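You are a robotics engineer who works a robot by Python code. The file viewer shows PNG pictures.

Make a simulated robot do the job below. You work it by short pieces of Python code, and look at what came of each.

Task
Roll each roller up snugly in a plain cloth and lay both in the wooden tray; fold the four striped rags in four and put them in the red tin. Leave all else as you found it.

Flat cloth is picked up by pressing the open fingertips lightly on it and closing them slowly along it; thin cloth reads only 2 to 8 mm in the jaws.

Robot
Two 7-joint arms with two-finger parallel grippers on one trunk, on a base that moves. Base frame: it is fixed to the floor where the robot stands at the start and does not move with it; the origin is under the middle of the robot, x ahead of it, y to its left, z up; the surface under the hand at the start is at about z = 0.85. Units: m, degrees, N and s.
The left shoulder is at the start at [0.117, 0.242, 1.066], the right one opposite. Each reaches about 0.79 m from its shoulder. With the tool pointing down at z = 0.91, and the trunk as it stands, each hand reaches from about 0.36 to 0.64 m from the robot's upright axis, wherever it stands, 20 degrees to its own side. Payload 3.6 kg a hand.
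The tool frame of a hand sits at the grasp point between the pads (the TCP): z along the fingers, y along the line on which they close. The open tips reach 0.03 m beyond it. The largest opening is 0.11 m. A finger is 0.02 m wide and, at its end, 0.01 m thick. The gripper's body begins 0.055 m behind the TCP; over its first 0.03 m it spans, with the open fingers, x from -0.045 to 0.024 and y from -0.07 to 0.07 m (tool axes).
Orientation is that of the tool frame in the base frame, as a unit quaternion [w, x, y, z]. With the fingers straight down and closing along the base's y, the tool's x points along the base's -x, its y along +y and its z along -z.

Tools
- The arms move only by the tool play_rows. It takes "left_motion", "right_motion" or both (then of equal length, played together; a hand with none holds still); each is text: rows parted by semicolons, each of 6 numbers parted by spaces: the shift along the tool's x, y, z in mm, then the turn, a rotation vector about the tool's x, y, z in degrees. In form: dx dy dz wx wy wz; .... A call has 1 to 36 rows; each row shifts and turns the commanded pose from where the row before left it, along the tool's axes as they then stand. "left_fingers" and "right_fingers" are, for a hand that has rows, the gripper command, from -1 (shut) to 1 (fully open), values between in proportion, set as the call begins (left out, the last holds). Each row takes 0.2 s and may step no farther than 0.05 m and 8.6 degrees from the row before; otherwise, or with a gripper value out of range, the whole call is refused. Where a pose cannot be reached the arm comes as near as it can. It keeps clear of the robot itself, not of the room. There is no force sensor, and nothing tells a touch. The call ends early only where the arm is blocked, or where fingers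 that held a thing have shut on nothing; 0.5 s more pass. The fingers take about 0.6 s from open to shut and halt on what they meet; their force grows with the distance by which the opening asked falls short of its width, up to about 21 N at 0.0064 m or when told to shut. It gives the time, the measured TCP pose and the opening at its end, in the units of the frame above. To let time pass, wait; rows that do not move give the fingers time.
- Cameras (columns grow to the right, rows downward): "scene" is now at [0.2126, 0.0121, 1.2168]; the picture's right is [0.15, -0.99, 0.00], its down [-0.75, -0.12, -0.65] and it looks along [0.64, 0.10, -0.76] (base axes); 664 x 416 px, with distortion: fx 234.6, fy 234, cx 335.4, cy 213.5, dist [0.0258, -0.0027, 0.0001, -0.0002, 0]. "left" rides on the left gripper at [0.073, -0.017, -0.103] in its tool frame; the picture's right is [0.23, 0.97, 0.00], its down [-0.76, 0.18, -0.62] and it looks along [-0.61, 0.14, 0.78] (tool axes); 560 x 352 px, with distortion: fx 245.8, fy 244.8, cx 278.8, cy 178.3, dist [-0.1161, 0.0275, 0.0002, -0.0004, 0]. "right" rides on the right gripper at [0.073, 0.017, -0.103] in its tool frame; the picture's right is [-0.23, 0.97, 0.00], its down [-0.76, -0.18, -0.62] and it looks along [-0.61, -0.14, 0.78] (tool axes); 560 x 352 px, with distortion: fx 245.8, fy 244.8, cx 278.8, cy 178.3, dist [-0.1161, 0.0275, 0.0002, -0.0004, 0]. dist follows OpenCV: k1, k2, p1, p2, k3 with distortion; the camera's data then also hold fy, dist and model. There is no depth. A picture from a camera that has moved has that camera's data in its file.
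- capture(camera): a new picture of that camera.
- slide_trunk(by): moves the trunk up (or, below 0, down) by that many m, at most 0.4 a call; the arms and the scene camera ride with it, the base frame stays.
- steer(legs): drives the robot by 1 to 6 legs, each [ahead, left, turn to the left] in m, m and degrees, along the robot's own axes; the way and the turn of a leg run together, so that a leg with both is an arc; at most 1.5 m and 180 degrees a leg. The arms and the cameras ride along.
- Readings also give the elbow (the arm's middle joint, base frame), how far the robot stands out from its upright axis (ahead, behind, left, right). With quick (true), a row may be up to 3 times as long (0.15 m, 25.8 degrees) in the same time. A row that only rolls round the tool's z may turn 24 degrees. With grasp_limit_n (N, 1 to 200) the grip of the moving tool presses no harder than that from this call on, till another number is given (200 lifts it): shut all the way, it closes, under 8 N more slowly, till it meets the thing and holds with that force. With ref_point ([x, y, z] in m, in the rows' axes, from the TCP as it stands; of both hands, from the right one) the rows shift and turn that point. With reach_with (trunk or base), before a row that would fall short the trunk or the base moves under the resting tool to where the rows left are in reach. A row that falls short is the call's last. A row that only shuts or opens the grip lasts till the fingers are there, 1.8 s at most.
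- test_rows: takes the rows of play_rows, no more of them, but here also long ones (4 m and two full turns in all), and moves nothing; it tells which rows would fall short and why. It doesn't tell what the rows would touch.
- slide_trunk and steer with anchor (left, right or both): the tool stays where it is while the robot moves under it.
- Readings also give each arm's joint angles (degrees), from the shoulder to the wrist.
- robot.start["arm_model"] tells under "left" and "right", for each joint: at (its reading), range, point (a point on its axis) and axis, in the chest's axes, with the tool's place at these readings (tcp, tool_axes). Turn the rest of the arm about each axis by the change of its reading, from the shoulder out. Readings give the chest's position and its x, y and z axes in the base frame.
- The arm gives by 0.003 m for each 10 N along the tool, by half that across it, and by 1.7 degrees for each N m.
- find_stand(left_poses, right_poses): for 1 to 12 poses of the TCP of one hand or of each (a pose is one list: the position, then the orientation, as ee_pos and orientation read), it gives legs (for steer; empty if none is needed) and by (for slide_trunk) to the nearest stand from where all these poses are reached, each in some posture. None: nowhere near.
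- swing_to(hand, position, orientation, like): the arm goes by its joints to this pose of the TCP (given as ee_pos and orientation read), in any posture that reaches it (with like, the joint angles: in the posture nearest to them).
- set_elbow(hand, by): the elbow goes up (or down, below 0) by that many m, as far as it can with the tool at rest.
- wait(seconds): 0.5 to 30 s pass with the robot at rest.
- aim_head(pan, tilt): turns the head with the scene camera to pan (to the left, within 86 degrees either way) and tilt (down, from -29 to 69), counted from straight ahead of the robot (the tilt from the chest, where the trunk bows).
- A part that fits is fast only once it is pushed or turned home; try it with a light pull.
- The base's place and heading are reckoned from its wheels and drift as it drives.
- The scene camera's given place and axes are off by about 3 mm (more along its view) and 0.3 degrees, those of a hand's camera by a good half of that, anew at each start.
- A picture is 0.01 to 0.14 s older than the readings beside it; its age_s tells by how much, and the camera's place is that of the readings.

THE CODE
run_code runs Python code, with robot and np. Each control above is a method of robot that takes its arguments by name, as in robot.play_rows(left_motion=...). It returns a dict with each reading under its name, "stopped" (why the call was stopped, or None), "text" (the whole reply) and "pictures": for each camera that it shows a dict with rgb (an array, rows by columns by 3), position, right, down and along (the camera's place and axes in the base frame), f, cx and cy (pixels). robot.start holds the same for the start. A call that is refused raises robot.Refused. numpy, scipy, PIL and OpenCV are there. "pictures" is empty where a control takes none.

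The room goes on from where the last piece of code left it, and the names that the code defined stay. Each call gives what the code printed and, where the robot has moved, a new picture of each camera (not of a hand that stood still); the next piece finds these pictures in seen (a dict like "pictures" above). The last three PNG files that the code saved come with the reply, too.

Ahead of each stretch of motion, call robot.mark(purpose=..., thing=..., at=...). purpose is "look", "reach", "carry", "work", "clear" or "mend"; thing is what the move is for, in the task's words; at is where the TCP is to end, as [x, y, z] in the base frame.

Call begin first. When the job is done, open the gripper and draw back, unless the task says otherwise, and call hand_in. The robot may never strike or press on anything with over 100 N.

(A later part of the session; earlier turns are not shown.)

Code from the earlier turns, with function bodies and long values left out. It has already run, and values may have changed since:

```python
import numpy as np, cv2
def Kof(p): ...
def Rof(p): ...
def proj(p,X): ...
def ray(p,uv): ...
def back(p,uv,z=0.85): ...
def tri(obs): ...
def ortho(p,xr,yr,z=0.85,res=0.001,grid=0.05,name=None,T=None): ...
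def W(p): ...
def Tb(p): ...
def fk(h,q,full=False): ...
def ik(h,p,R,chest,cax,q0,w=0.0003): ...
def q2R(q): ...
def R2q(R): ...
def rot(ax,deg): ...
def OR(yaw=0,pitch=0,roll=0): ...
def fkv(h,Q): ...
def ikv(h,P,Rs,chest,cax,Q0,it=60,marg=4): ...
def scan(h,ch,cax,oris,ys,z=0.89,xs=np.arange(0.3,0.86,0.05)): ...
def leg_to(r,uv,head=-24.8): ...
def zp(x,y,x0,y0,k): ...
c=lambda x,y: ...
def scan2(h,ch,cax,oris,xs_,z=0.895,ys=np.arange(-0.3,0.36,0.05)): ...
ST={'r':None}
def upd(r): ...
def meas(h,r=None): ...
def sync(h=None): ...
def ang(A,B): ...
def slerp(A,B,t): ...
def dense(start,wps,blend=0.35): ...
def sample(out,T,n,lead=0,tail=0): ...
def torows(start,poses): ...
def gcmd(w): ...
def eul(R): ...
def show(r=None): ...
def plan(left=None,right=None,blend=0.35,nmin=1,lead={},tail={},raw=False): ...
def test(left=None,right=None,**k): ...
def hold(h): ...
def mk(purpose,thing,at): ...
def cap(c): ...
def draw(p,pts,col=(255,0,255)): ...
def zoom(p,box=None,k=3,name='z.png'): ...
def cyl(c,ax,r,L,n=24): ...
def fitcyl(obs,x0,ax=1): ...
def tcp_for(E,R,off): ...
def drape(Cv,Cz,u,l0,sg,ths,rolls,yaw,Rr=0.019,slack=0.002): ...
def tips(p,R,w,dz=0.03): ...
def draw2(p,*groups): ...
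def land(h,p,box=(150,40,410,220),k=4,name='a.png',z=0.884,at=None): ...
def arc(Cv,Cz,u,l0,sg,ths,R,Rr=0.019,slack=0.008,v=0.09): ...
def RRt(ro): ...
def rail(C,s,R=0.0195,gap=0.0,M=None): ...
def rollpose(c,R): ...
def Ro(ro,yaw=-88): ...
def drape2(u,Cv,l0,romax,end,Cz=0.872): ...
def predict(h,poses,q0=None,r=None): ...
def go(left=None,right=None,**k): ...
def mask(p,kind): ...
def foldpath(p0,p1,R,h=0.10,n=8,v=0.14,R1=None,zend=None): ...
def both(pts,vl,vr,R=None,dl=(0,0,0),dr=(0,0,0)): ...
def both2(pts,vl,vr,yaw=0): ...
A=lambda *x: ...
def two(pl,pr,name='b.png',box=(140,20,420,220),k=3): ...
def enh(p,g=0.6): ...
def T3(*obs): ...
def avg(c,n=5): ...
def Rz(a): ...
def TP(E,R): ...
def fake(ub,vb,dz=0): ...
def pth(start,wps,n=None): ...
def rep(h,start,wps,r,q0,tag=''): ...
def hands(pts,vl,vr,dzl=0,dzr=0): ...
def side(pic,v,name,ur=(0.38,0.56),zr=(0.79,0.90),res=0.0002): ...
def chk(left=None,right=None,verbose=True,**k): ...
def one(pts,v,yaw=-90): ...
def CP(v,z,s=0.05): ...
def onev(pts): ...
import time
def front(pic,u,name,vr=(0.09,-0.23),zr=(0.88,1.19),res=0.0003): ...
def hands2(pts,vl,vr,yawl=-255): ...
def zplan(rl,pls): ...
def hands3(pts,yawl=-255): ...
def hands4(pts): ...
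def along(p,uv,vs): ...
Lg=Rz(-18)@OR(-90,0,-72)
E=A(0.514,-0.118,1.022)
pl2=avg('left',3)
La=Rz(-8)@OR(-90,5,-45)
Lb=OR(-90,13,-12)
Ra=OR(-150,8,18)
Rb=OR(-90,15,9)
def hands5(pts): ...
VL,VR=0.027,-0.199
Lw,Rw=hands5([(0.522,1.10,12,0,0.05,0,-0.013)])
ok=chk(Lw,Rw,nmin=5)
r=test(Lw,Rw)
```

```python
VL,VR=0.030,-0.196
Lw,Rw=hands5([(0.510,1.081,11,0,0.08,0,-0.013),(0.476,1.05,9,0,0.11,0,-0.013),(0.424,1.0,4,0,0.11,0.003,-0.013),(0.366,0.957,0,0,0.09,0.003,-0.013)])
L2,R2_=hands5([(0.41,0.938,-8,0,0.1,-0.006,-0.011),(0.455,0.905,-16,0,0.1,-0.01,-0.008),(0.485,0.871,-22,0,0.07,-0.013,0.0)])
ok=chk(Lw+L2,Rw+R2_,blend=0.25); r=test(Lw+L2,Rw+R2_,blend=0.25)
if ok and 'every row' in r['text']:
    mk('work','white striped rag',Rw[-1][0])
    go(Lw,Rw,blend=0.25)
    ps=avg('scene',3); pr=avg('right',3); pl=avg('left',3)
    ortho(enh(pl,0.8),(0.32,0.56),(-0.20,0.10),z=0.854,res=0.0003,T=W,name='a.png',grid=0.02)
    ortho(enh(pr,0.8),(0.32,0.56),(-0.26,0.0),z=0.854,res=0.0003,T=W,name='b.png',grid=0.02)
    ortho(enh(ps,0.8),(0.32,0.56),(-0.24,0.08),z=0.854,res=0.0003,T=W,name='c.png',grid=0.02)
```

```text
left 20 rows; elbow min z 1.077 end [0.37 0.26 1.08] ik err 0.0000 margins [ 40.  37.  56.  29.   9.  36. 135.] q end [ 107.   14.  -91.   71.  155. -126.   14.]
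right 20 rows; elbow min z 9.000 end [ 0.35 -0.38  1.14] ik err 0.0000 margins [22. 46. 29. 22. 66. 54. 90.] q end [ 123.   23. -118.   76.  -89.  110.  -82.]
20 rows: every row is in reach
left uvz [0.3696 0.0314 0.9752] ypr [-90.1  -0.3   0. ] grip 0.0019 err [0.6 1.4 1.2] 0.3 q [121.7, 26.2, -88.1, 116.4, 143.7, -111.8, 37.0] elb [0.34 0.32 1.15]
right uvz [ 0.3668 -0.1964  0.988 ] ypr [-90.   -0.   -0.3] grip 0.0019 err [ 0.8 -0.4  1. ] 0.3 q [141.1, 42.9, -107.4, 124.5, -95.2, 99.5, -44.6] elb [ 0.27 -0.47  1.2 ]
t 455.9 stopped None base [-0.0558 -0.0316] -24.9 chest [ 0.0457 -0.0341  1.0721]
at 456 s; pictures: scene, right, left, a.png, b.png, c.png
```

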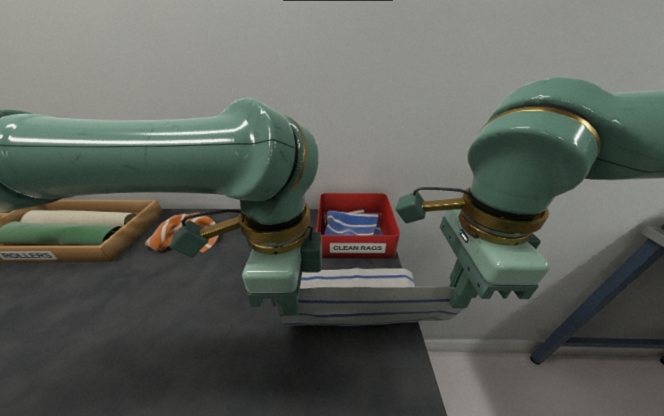

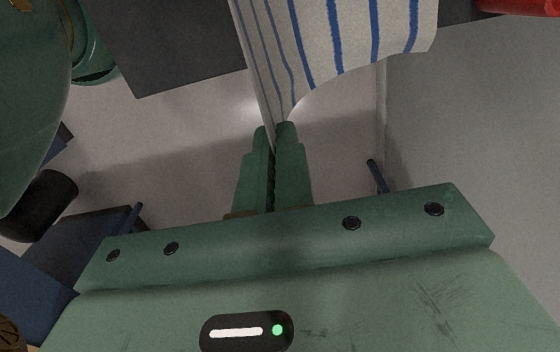

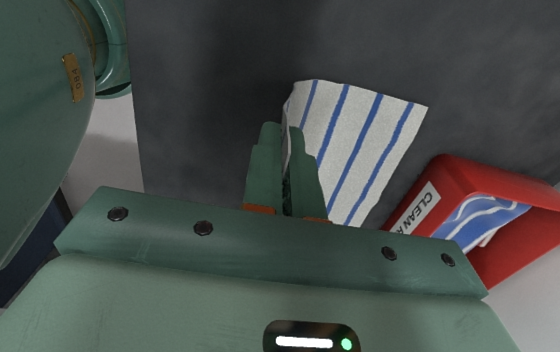

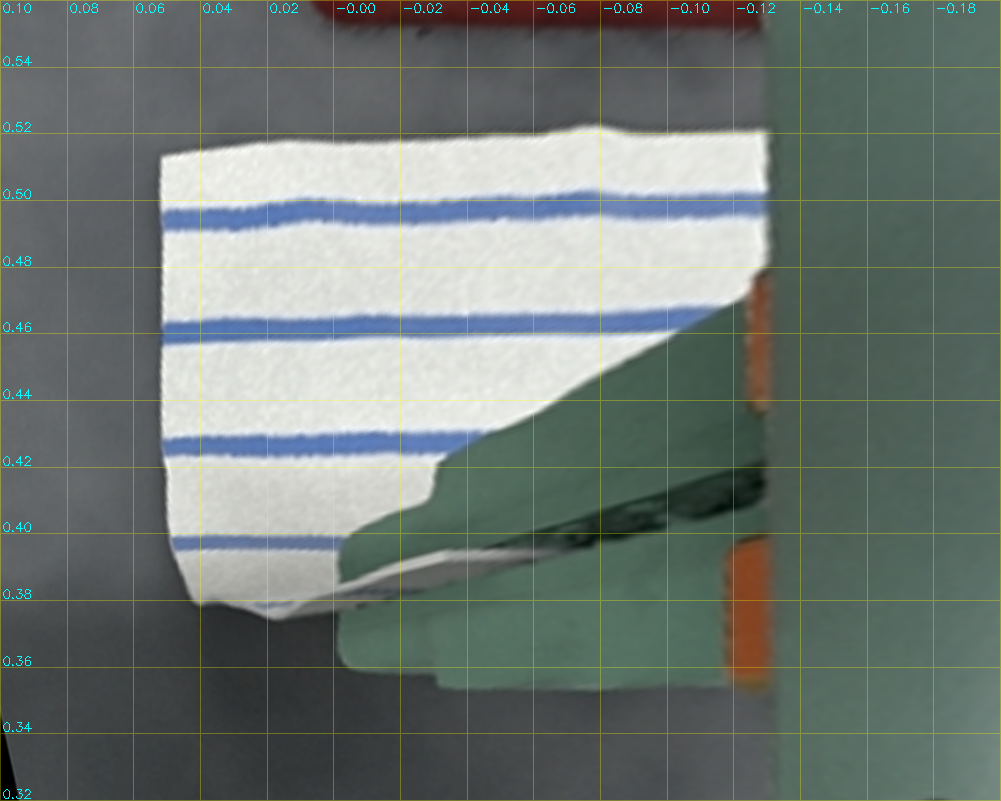

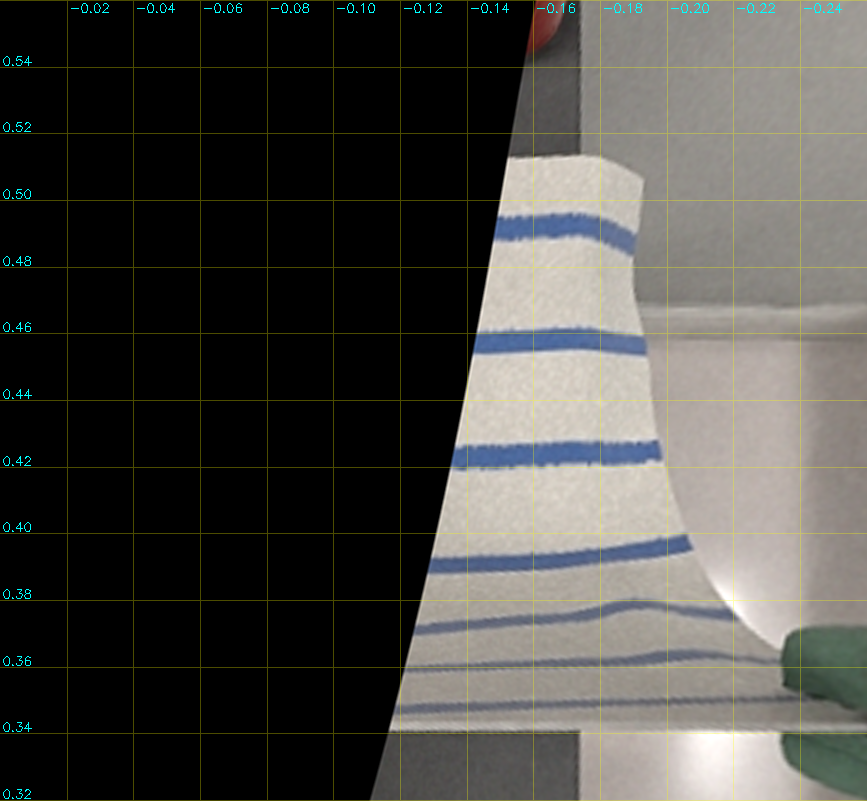

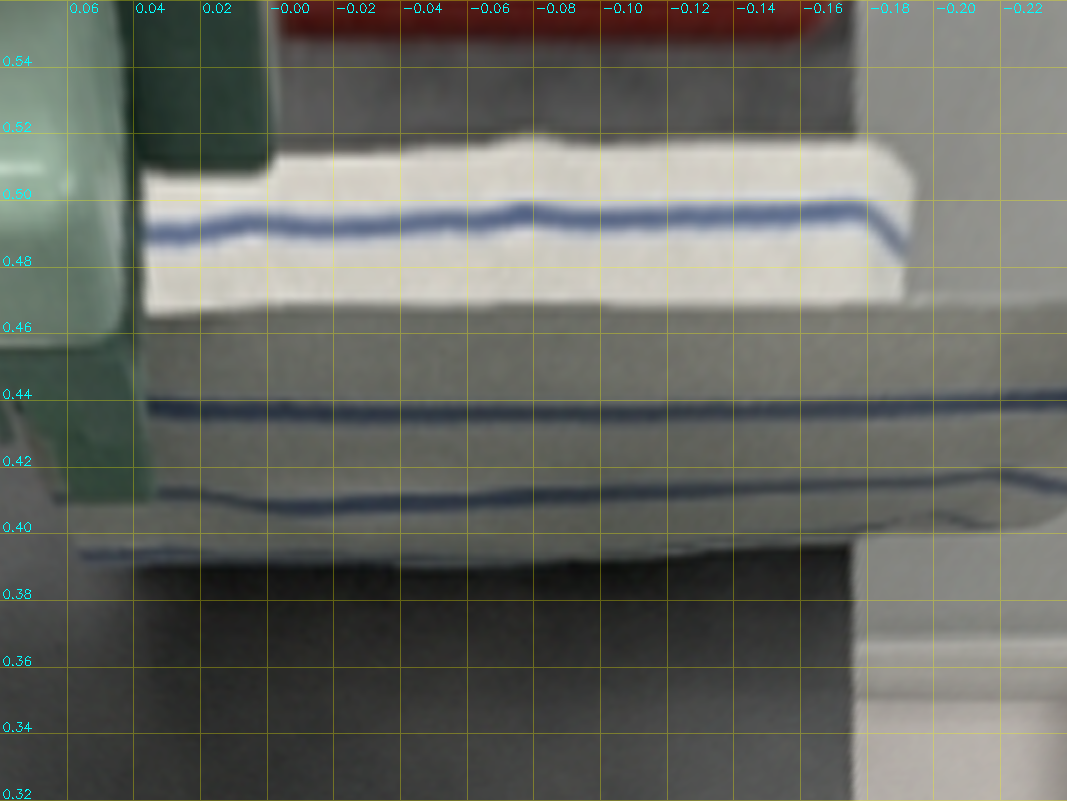

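```python
VL,VR=0.035,-0.192
L2,R2_=hands5([(0.378,0.946,-2,0,0.07,0,-0.013),(0.415,0.937,-9,0,0.1,-0.006,-0.011),(0.457,0.906,-17,0,0.1,-0.01,-0.008),(0.485,0.871,-23,0,0.07,-0.013,-0.001)])
ok=chk(L2,R2_,blend=0.25); r=test(L2,R2_,blend=0.25)
if ok and 'every row' in r['text']:
    mk('work','white striped rag',R2_[-1][0])
    go(L2,R2_,blend=0.25)
    ps=avg('scene',3); pr=avg('right',3); pl=avg('left',3)
    ortho(enh(ps,0.8),(0.34,0.56),(-0.24,0.08),z=0.858,res=0.0003,T=W,name='a.png',grid=0.02)
    two(enh(pl,0.8),enh(pr,0.8),'b.png',box=(110,0,410,220),k=3)
```

```text
left 10 rows; elbow min z 1.079 end [0.37 0.26 1.08] ik err 0.0000 margins [ 50.  38.  54.  29.   7.  38. 137.] q end [ 108.   15.  -93.   71.  157. -126.   12.]
right 10 rows; elbow min z 9.000 end [ 0.35 -0.37  1.14] ik err 0.0000 margins [31. 45. 28. 22. 69. 53. 89.] q end [ 123.   22. -119.   74.  -88.  111.  -83.]
10 rows: every row is in reach
left uvz [0.4834 0.0362 0.8986] ypr [-90.4 -23.3   0.1] grip 0.0019 err [-0.3  1.2  1. ] 0.5 q [108.4, 14.7, -93.5, 70.8, 157.5, -126.2, 11.8] elb [0.37 0.26 1.08]
right uvz [ 0.4972 -0.1921  0.8996] ypr [-89.9 -23.1  -0.2] grip 0.0019 err [ 0.5 -0.1  1. ] 0.2 q [122.7, 22.2, -118.4, 74.1, -88.4, 111.4, -83.4] elb [ 0.35 -0.37  1.14]
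t 458.7 stopped None base [-0.0558 -0.0316] -24.9 chest [ 0.0453 -0.0341  1.0722]
at 459 s; pictures: scene, right, left, a.png, b.png
```

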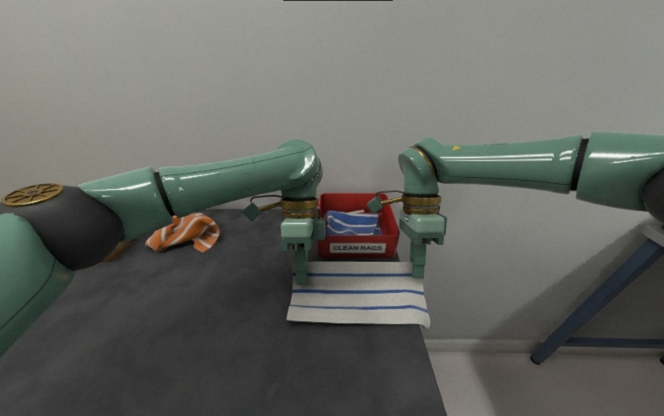

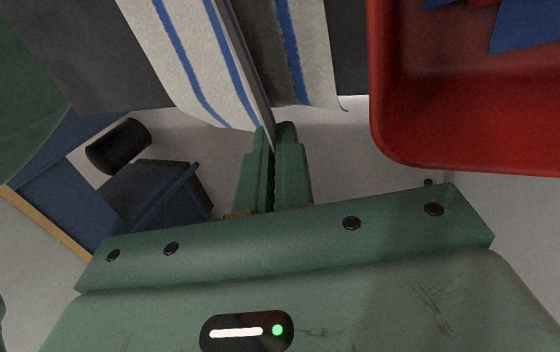

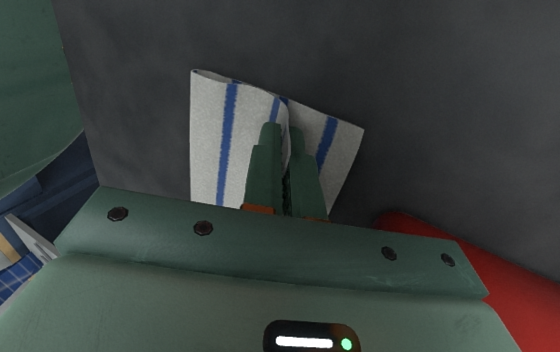

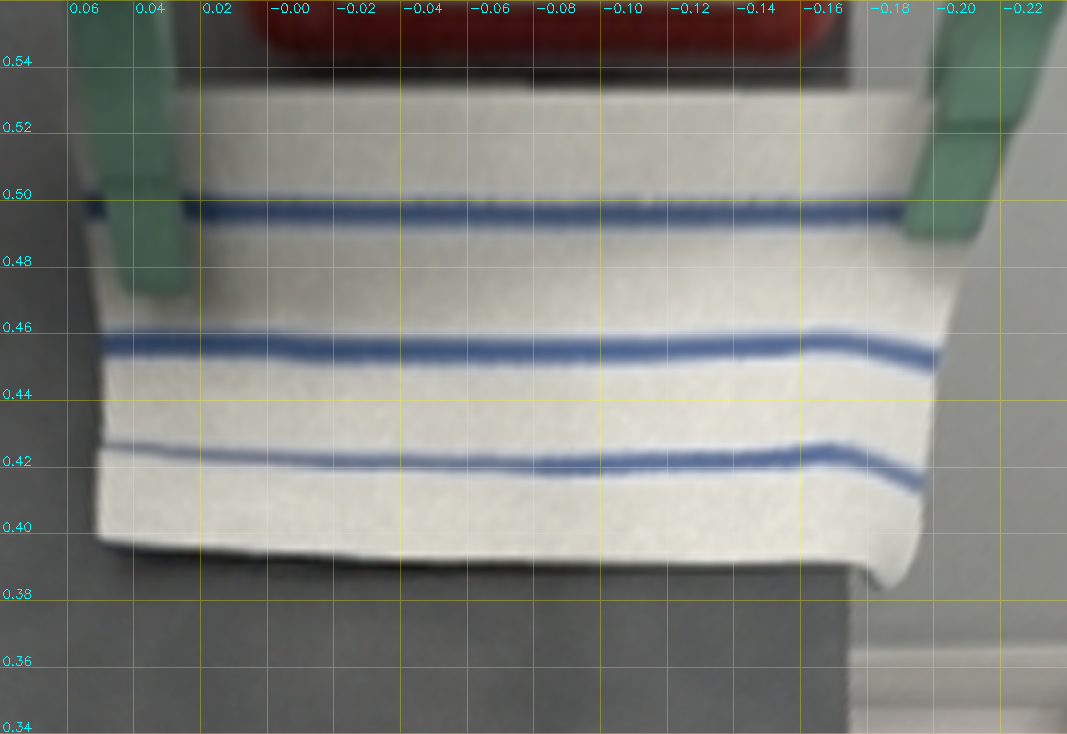

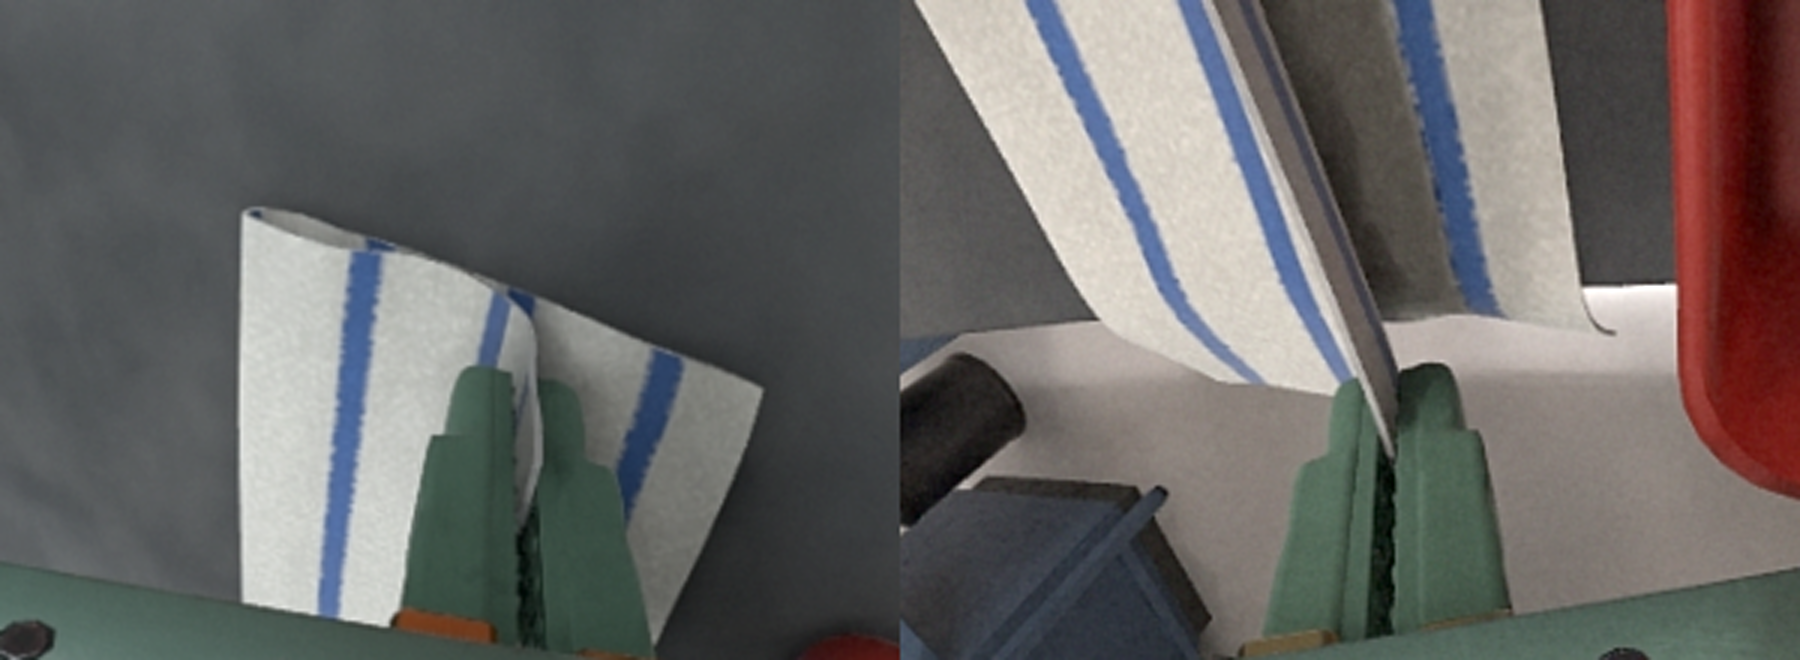

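```python
Rc=OR(-180,0,105); UC=0.452
R1=OR(-90,-22,0)
Lw=[(TP((0.474,0.075,0.876),R1),R1,0.08),(A(0.485,0.16,0.97),OR(-90,-5,0),0.18),(A(0.52,0.30,1.02),OR(-90,12,0),0.18)]
Rw=[(TP((0.487,-0.232,0.876),R1),R1,0.08),(TP((0.47,-0.27,0.875),OR(-120,-8,30)),OR(-120,-8,30),0.15),(TP((UC,-0.245,0.842),Rc),Rc,0.15)]
kw=dict(lead={'left':1,'right':1},tail={'left':4},blend=0.3)
ok=chk(Lw,Rw,**kw); r=test(Lw,Rw,**kw)
if ok and 'every row' in r['text']:
    mk('clear','white striped rag',Rw[-1][0])
    go(Lw,Rw,lg=0.015,rg=0.015,**kw)
    ps=avg('scene',3); pr=avg('right',3); pl=avg('left',3)
    ortho(enh(ps,0.8),(0.34,0.56),(-0.24,0.08),z=0.858,res=0.0003,T=W,name='a.png',grid=0.02)
    zoom(enh(pr,0.7),(130,0,430,220),4,'b.png')
    side(enh(pr,0.7),-0.195,'c.png',ur=(0.36,0.54))
```

```text
left 19 rows; elbow min z 1.080 end [0.26 0.45 1.1 ] ik err 0.0000 margins [ 54.  37.  54.  48.   7.  37. 160.] q end [ 114.   56.  -77.   95.  133. -126.   -8.]
right 19 rows; elbow min z 9.000 end [ 0.23 -0.52  0.96] ik err 0.0000 margins [46. 45. 27. 52. 75. 53. 86.] q end [ 74.  56. -98.  75. -14.  98. -72.]
19 rows: every row is in reach
left uvz [0.5206 0.302  1.0211] ypr [-90.1  11.9   0.1] grip 0.015 err [0.6 2.  1.1] 0.2 q [113.7, 56.4, -76.0, 94.7, 133.4, -126.2, -7.7] elb [0.26 0.45 1.1 ]
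right uvz [ 0.4527 -0.275   0.8362] ypr [179.7  -0.1 104.8] grip 0.015 err [ 0.7 -1.   2. ] 0.4 q [74.2, 56.3, -97.2, 74.3, -14.2, 98.3, -71.1] elb [ 0.23 -0.52  0.96]
t 463.3 stopped None base [-0.0558 -0.0316] -24.9 chest [ 0.0449 -0.0339  1.0738]
at 463 s; pictures: scene, right, left, a.png, b.png, c.png
```

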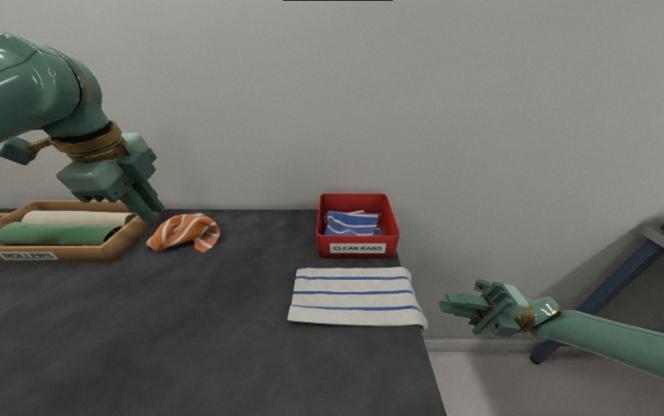

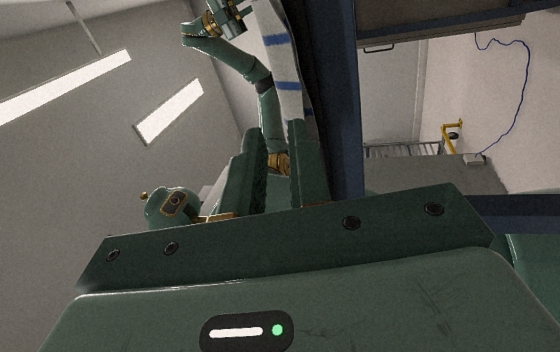

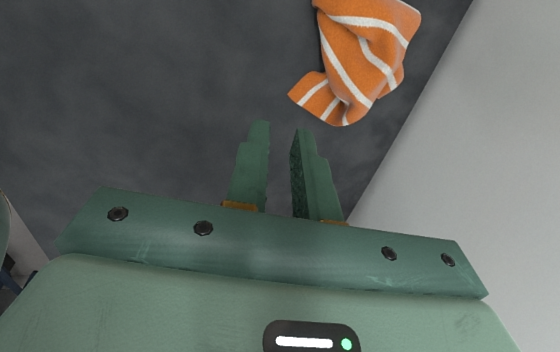

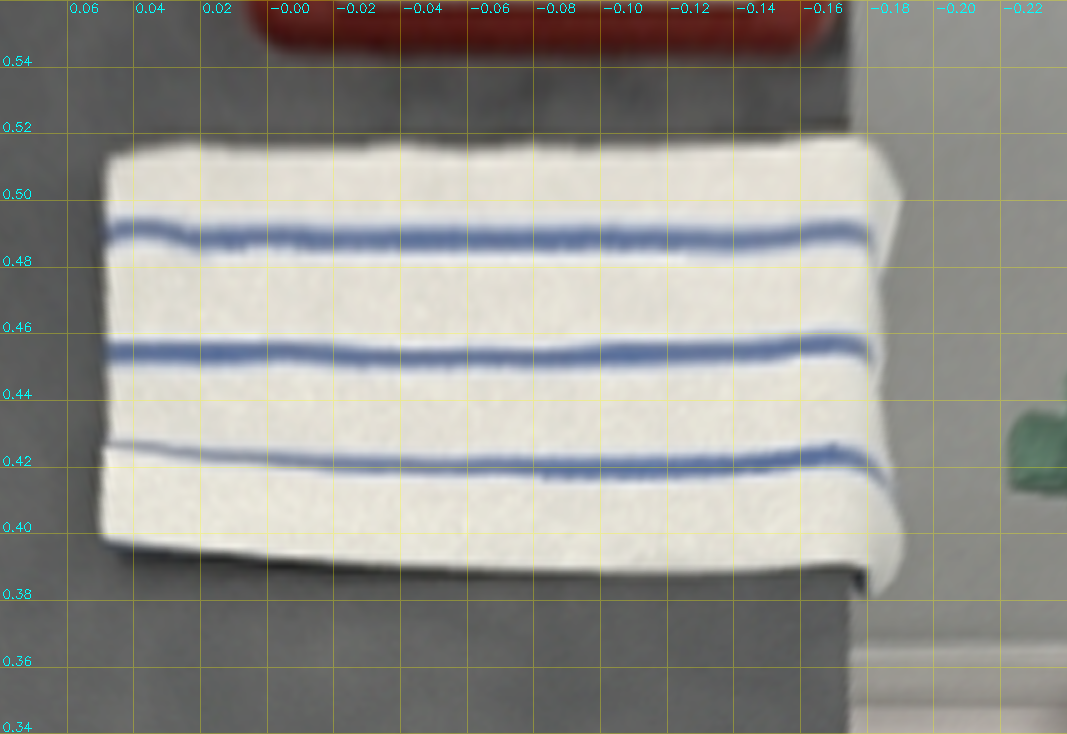

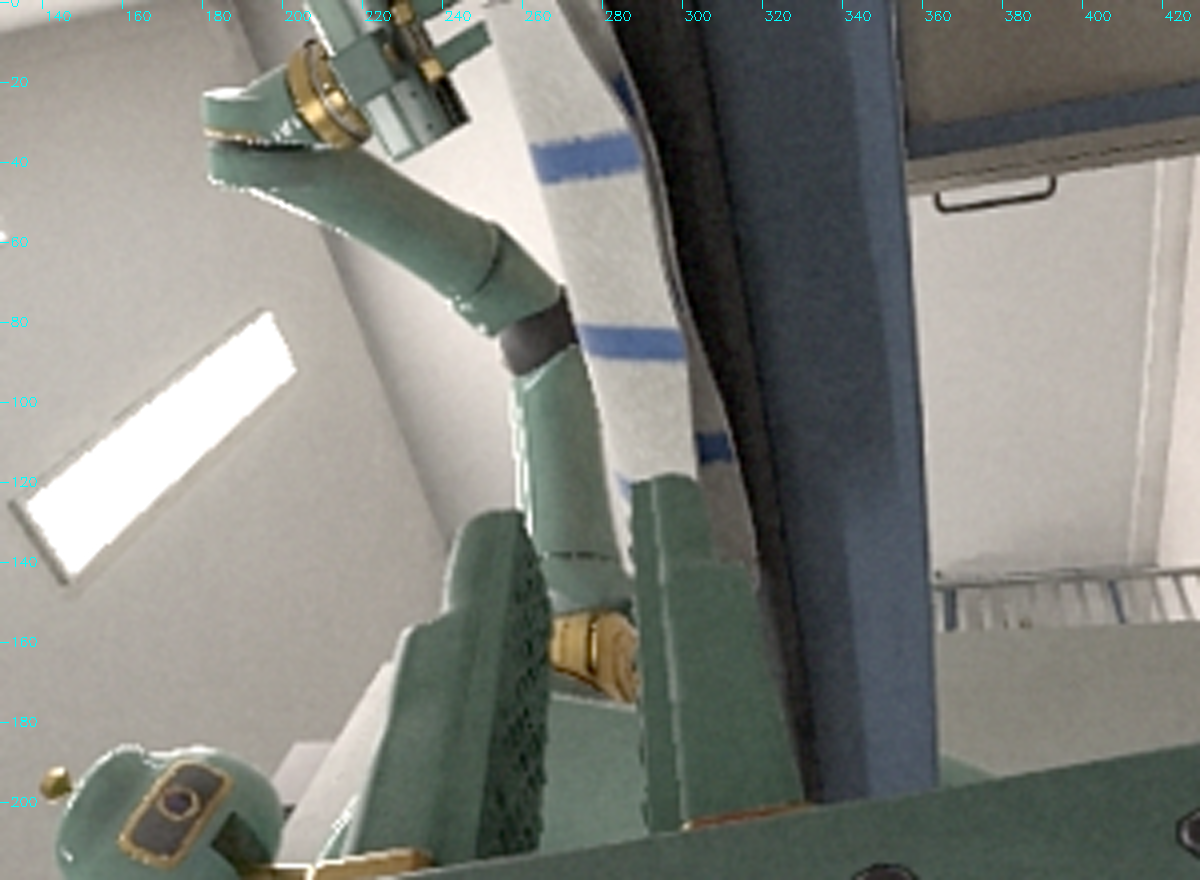

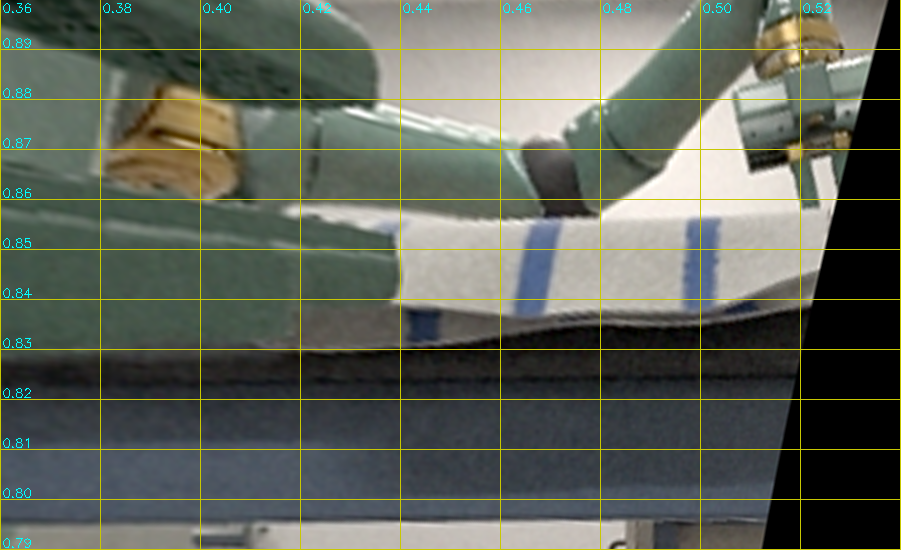

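```python
UC=0.453
mk('reach','white striped rag',CP(-0.184,0.859)[0])
go(None,[CP(-0.222,0.837,0.06),CP(-0.1905,0.843,0.08)],rg=0.05,quiet=True)
pr0=cap('right')
raw=[CP(-0.1905,0.847)[:2],CP(-0.1962,0.853)[:2],CP(-0.198,0.857)[:2],CP(-0.191,0.858)[:2],CP(-0.1852,0.858)[:2]]
go(None,raw,raw=True,rg=0.015,grasp_limit_n=20)
pr=avg('right',3); ps=avg('scene',3)
two(enh(pr0,0.6),enh(pr,0.6),'a.png',box=(190,20,370,220),k=4)
zoom(enh(ps,0.8),(370,250,470,340),8,'b.png')
```

```text
left uvz [0.5206 0.302  1.021 ] ypr [-90.1  11.9   0. ] grip 0.015 err [0.6 2.  1. ] 0.2 q [113.9, 56.5, -76.0, 94.7, 133.5, -126.4, -7.6] elb [0.26 0.45 1.1 ]
right uvz [ 0.4532 -0.2155  0.8519] ypr [-180.    -0.3  104.8] grip 0.015 err [ 0.2 -1.3  1.7] 0.3 q [76.9, 54.4, -98.3, 83.5, -6.8, 84.4, -67.4] elb [ 0.24 -0.51  0.97]
t 465.7 stopped None base [-0.0558 -0.0316] -24.9 chest [ 0.0452 -0.0339  1.073 ]
at 466 s; pictures: scene, right, a.png, b.png
```

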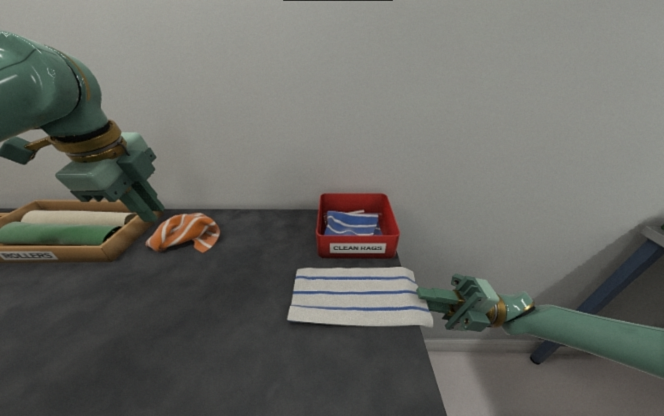

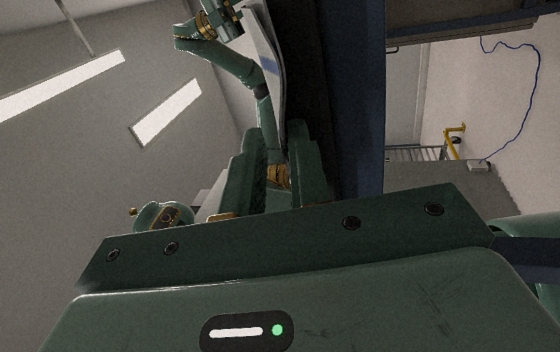

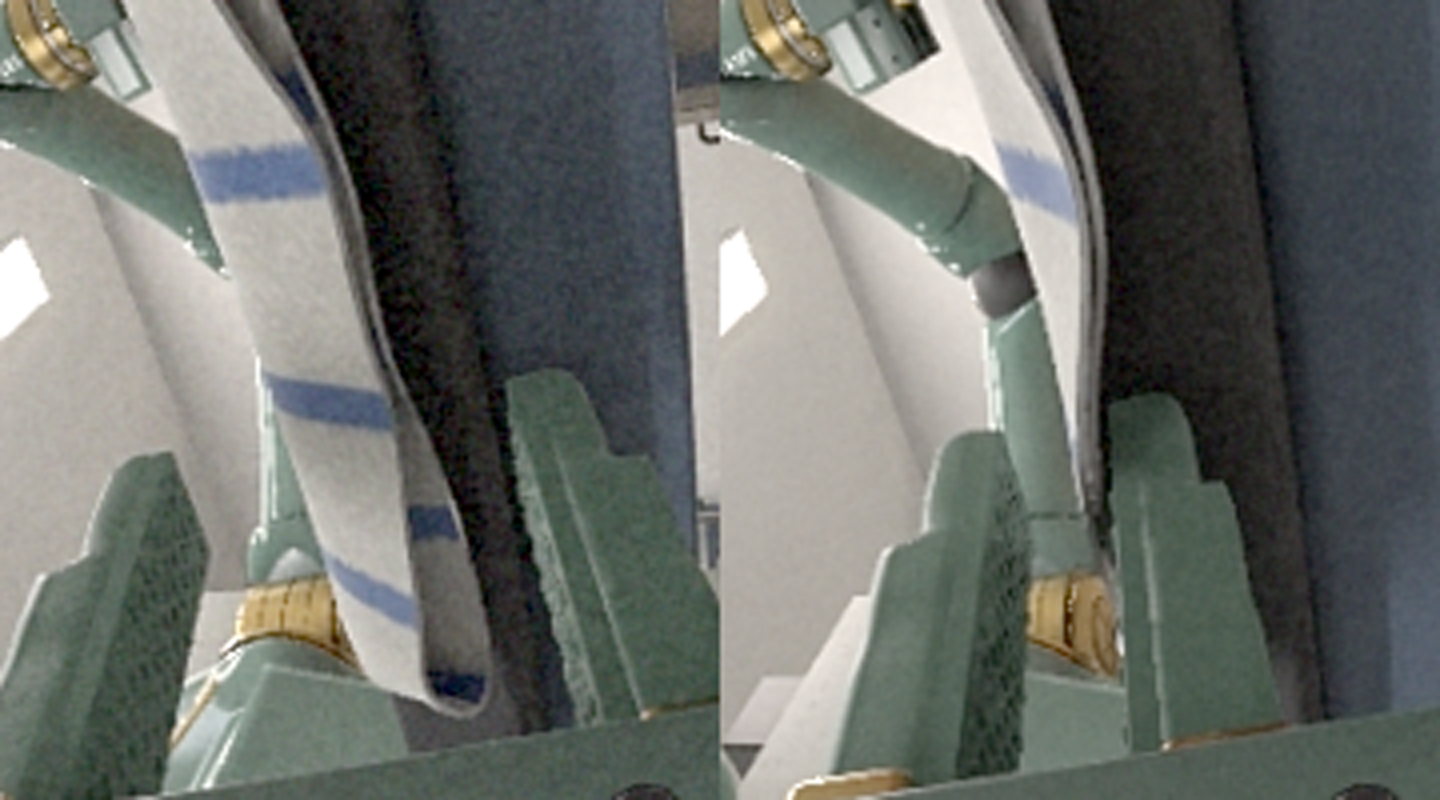

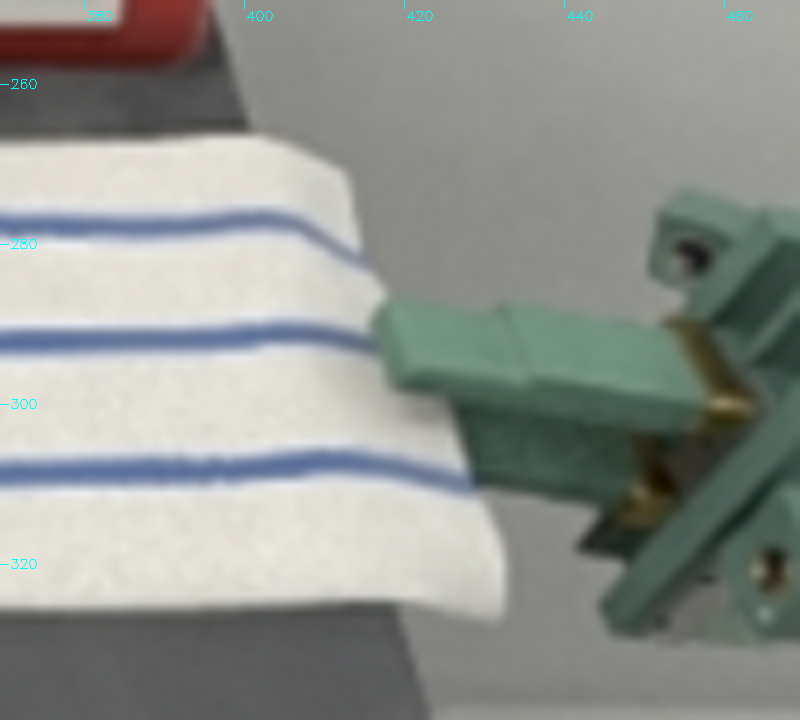

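```python
go(None,[CP(-0.1835,0.860,0.02)],rg=0.0,grasp_limit_n=200,nmin=2)
if 0.001<ST['r']['right_grip_width']<0.012:
    R0_=OR(-180,0,88); R1_=OR(-180,0,60); Ra=OR(-178,0,28); Rb=OR(-150,2,4); Rt=OR(-90,2,0)
    Rw=[(TP((UC,-0.182,0.888),R0_),R0_,0.12),(TP((UC,-0.16,0.945),R1_),R1_,0.15),(TP((UC,-0.108,1.04),Ra),Ra,0.16),(TP((0.458,-0.078,1.118),Rb),Rb,0.14),(TP((0.49,-0.078,1.12),Rt),Rt,0.06)]
    ok=chk(None,Rw); r=test(None,Rw)
    if ok and 'every row' in r['text']:
        mk('carry','white striped rag',Rw[-1][0])
        go(None,Rw)
        time.sleep(1.5)
        ps=cap('scene'); pr=cap('right')
        zoom(enh(ps,0.8),(290,110,450,290),5,'a.png'); zoom(enh(pr,0.7),(130,0,430,220),3,'b.png')
```

```text
left uvz [0.5206 0.302  1.021 ] ypr [-90.1  11.9   0. ] grip 0.015 err [0.6 2.  1. ] 0.2 q [113.9, 56.5, -76.0, 94.7, 133.5, -126.4, -7.6] elb [0.26 0.45 1.1 ]
right uvz [ 0.4533 -0.2137  0.8536] ypr [180.   -0.2 104.8] grip 0.0026 err [ 0.3 -1.2  1.4] 0.3 q [77.0, 54.4, -98.2, 83.9, -6.5, 83.8, -67.1] elb [ 0.24 -0.51  0.97]
t 466.6 stopped None base [-0.0558 -0.0316] -24.9 chest [ 0.0452 -0.0339  1.073 ]
right 22 rows; elbow min z 1.298 end [ 0.28 -0.28  1.3 ] ik err 0.0000 margins [10. 28. 23. 34. 90. 51. 93.] q end [ 155.    5. -121.   65.  -74.  113.  -79.]
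22 rows: every row is in reach
left uvz [0.5206 0.3021 1.021 ] ypr [-90.1  11.9   0. ] grip 0.015 err [0.6 2.1 1. ] 0.2 q [113.9, 56.4, -76.0, 94.7, 133.5, -126.3, -7.6] elb [0.26 0.45 1.1 ]
right uvz [ 0.4901 -0.0781  1.1514] ypr [-90.    1.8  -0.4] grip 0.0026 err [ 1.1 -0.1  1.4] 0.5 q [153.2, 5.7, -117.2, 64.4, -80.1, 116.5, -79.8] elb [ 0.28 -0.28  1.29]
t 471.6 stopped None base [-0.0558 -0.0316] -24.9 chest [ 0.0449 -0.0338  1.0734]
at 473 s; pictures: scene, right, a.png, b.png
```

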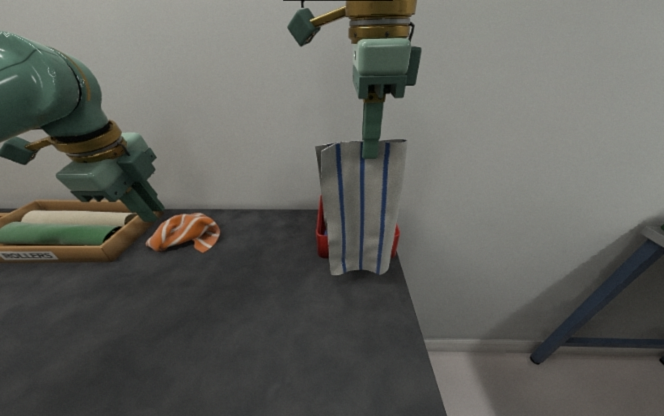

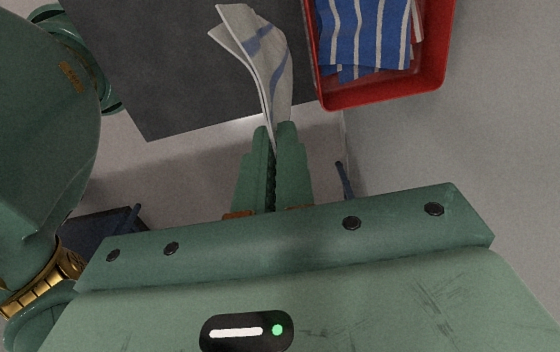

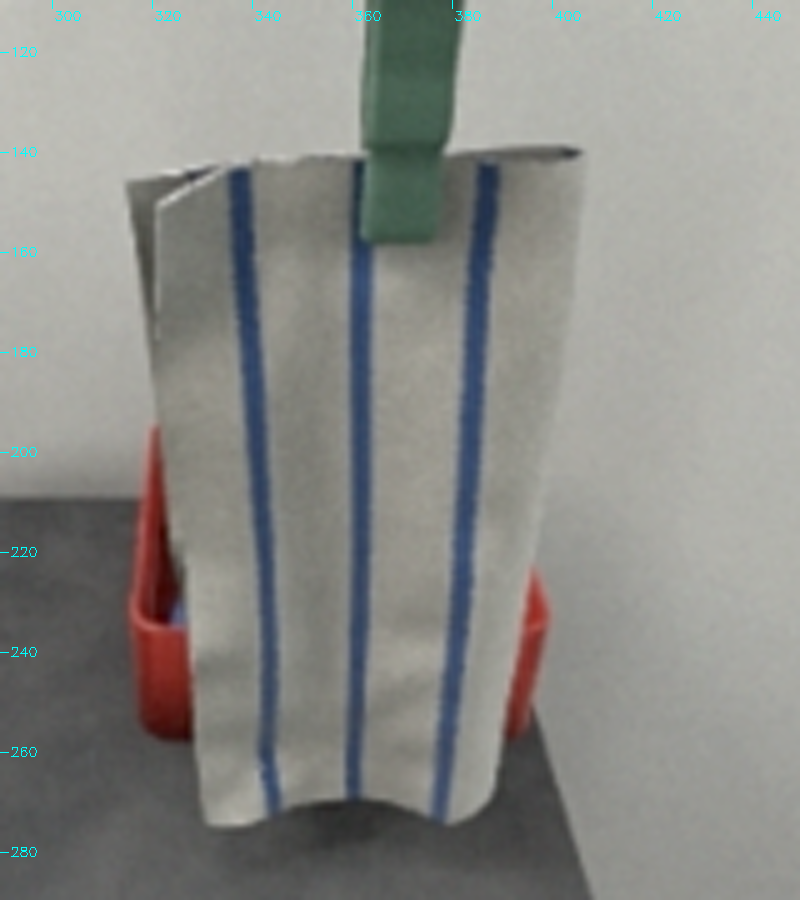

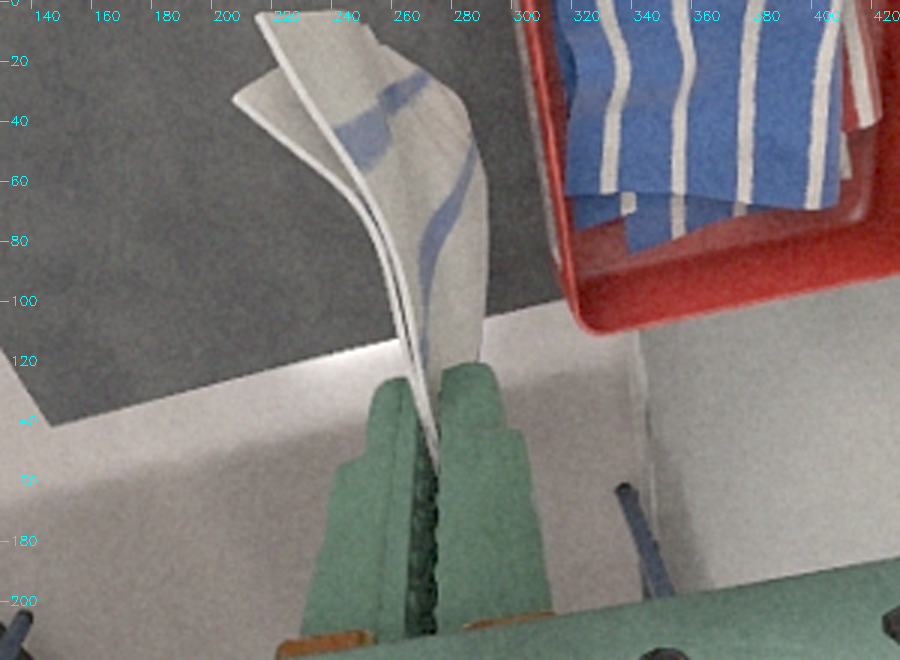

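```python
ps=avg('scene',3)
front(enh(ps,0.8),0.49,'a.png',vr=(0.03,-0.19),zr=(0.85,1.16))
```

```text
at 473 s; pictures: a.png
```

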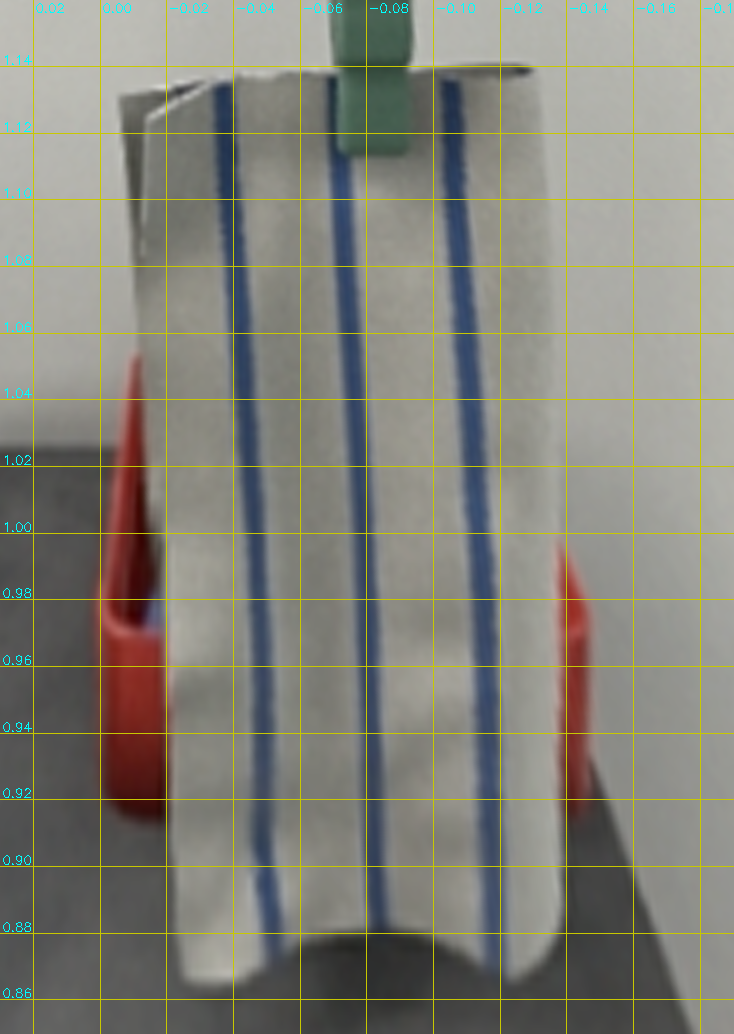

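```python
VT=-0.086
Rw=one([(0.53,1.108,3,0.10),(0.587,1.088,7,0.11),(0.652,1.048,15,0.10),(0.705,1.018,26,0.08)],VT)
ok=chk(None,Rw); r=test(None,Rw)
if ok and 'every row' in r['text']:
    mk('work','white striped rag',Rw[-1][0])
    go(None,Rw)
    ps=avg('scene',3); pr=avg('right',3)
    zoom(enh(ps,0.8),(300,130,440,280),6,'a.png'); zoom(enh(pr,0.7),(0,0,340,240),3,'b.png')
```

```text
right 12 rows; elbow min z 1.173 end [ 0.35 -0.21  1.17] ik err 0.0000 margins [19. 16. 24. 27. 75. 48. 81.] q end [ 128.   -7. -121.   29.  -89.   86.  -82.]
12 rows: every row is in reach
left uvz [0.5208 0.3023 1.0208] ypr [-90.1  11.9   0. ] grip 0.015 err [0.8 2.3 0.8] 0.2 q [113.9, 56.5, -76.0, 94.7, 133.5, -126.3, -7.6] elb [0.26 0.45 1.1 ]
right uvz [ 0.6924 -0.086   1.0451] ypr [-90.3  25.8  -0.4] grip 0.0026 err [0.6 0.  0.1] 0.4 q [128.1, -7.0, -120.9, 28.3, -89.8, 87.1, -82.9] elb [ 0.35 -0.21  1.17]
t 475.7 stopped None base [-0.0558 -0.0316] -24.9 chest [ 0.0451 -0.0336  1.0733]
at 477 s; pictures: scene, right, a.png, b.png
```

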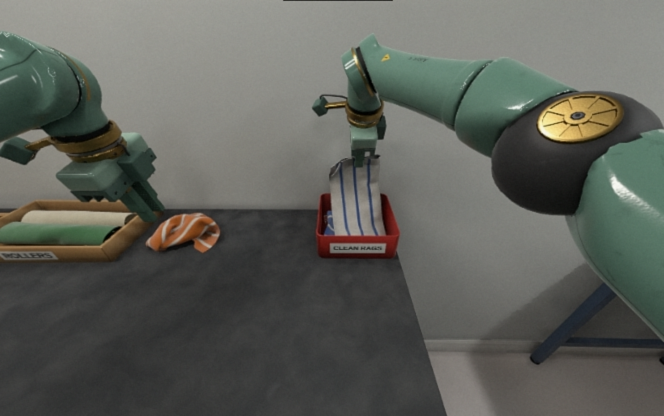

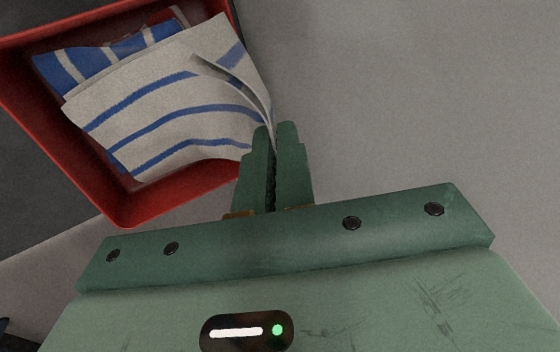

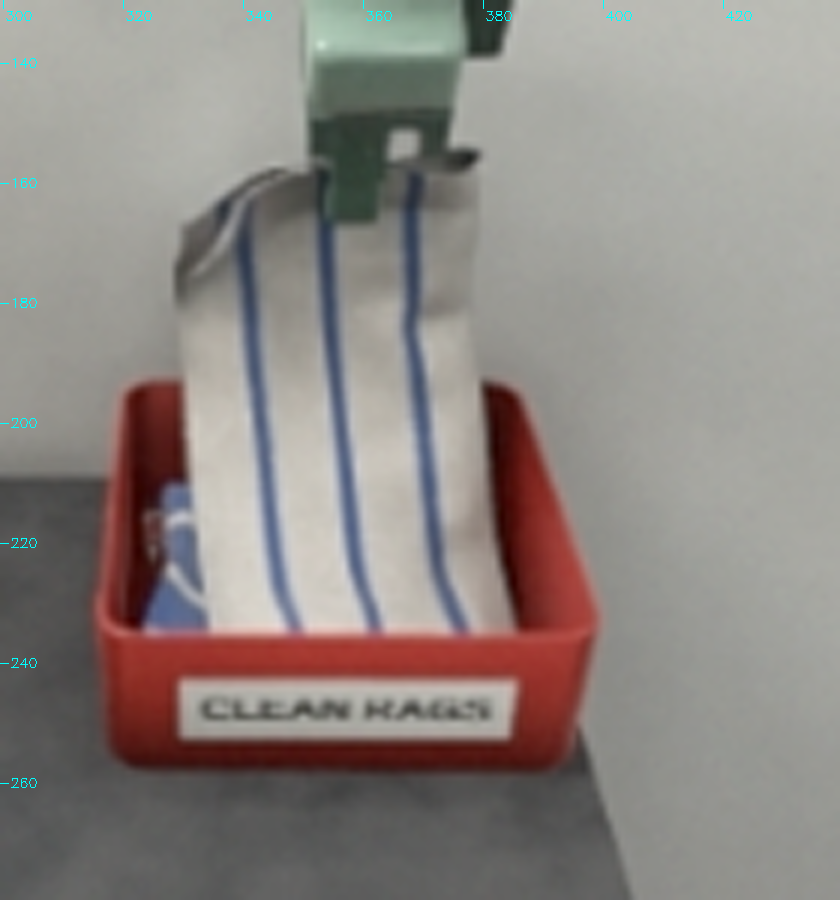

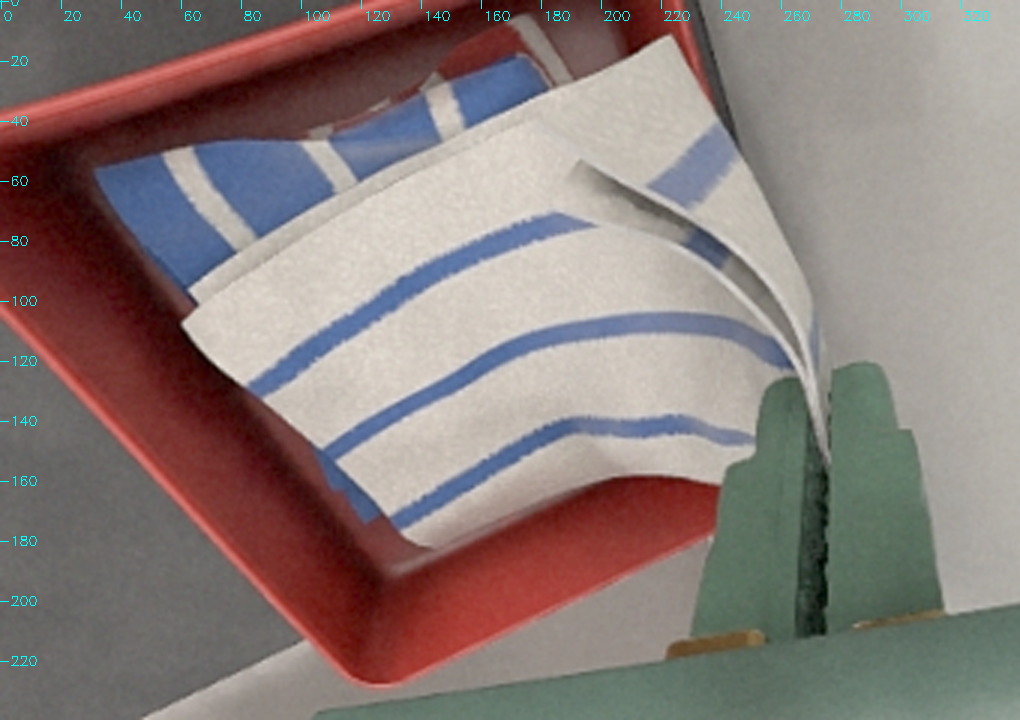

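```python
ortho(enh(pr,0.8),(0.53,0.74),(-0.19,0.02),z=0.882,res=0.00025,T=W,name='a.png',grid=0.02)
for nm,uv in [('corner L',(60,108)),('s2 end',(107,151)),('corner R',(143,182))]:
    print(nm,[np.round(Tb(back(pr,uv,z))[0],3).tolist() for z in (0.87,0.88,0.89)])
```

```text
corner L [[0.557, -0.044, 0.87], [0.56, -0.042, 0.88], [0.564, -0.041, 0.89]]
s2 end [[0.568, -0.099, 0.87], [0.572, -0.096, 0.88], [0.575, -0.092, 0.89]]
corner R [[0.58, -0.149, 0.87], [0.583, -0.144, 0.88], [0.586, -0.139, 0.89]]
at 477 s; pictures: a.png
```

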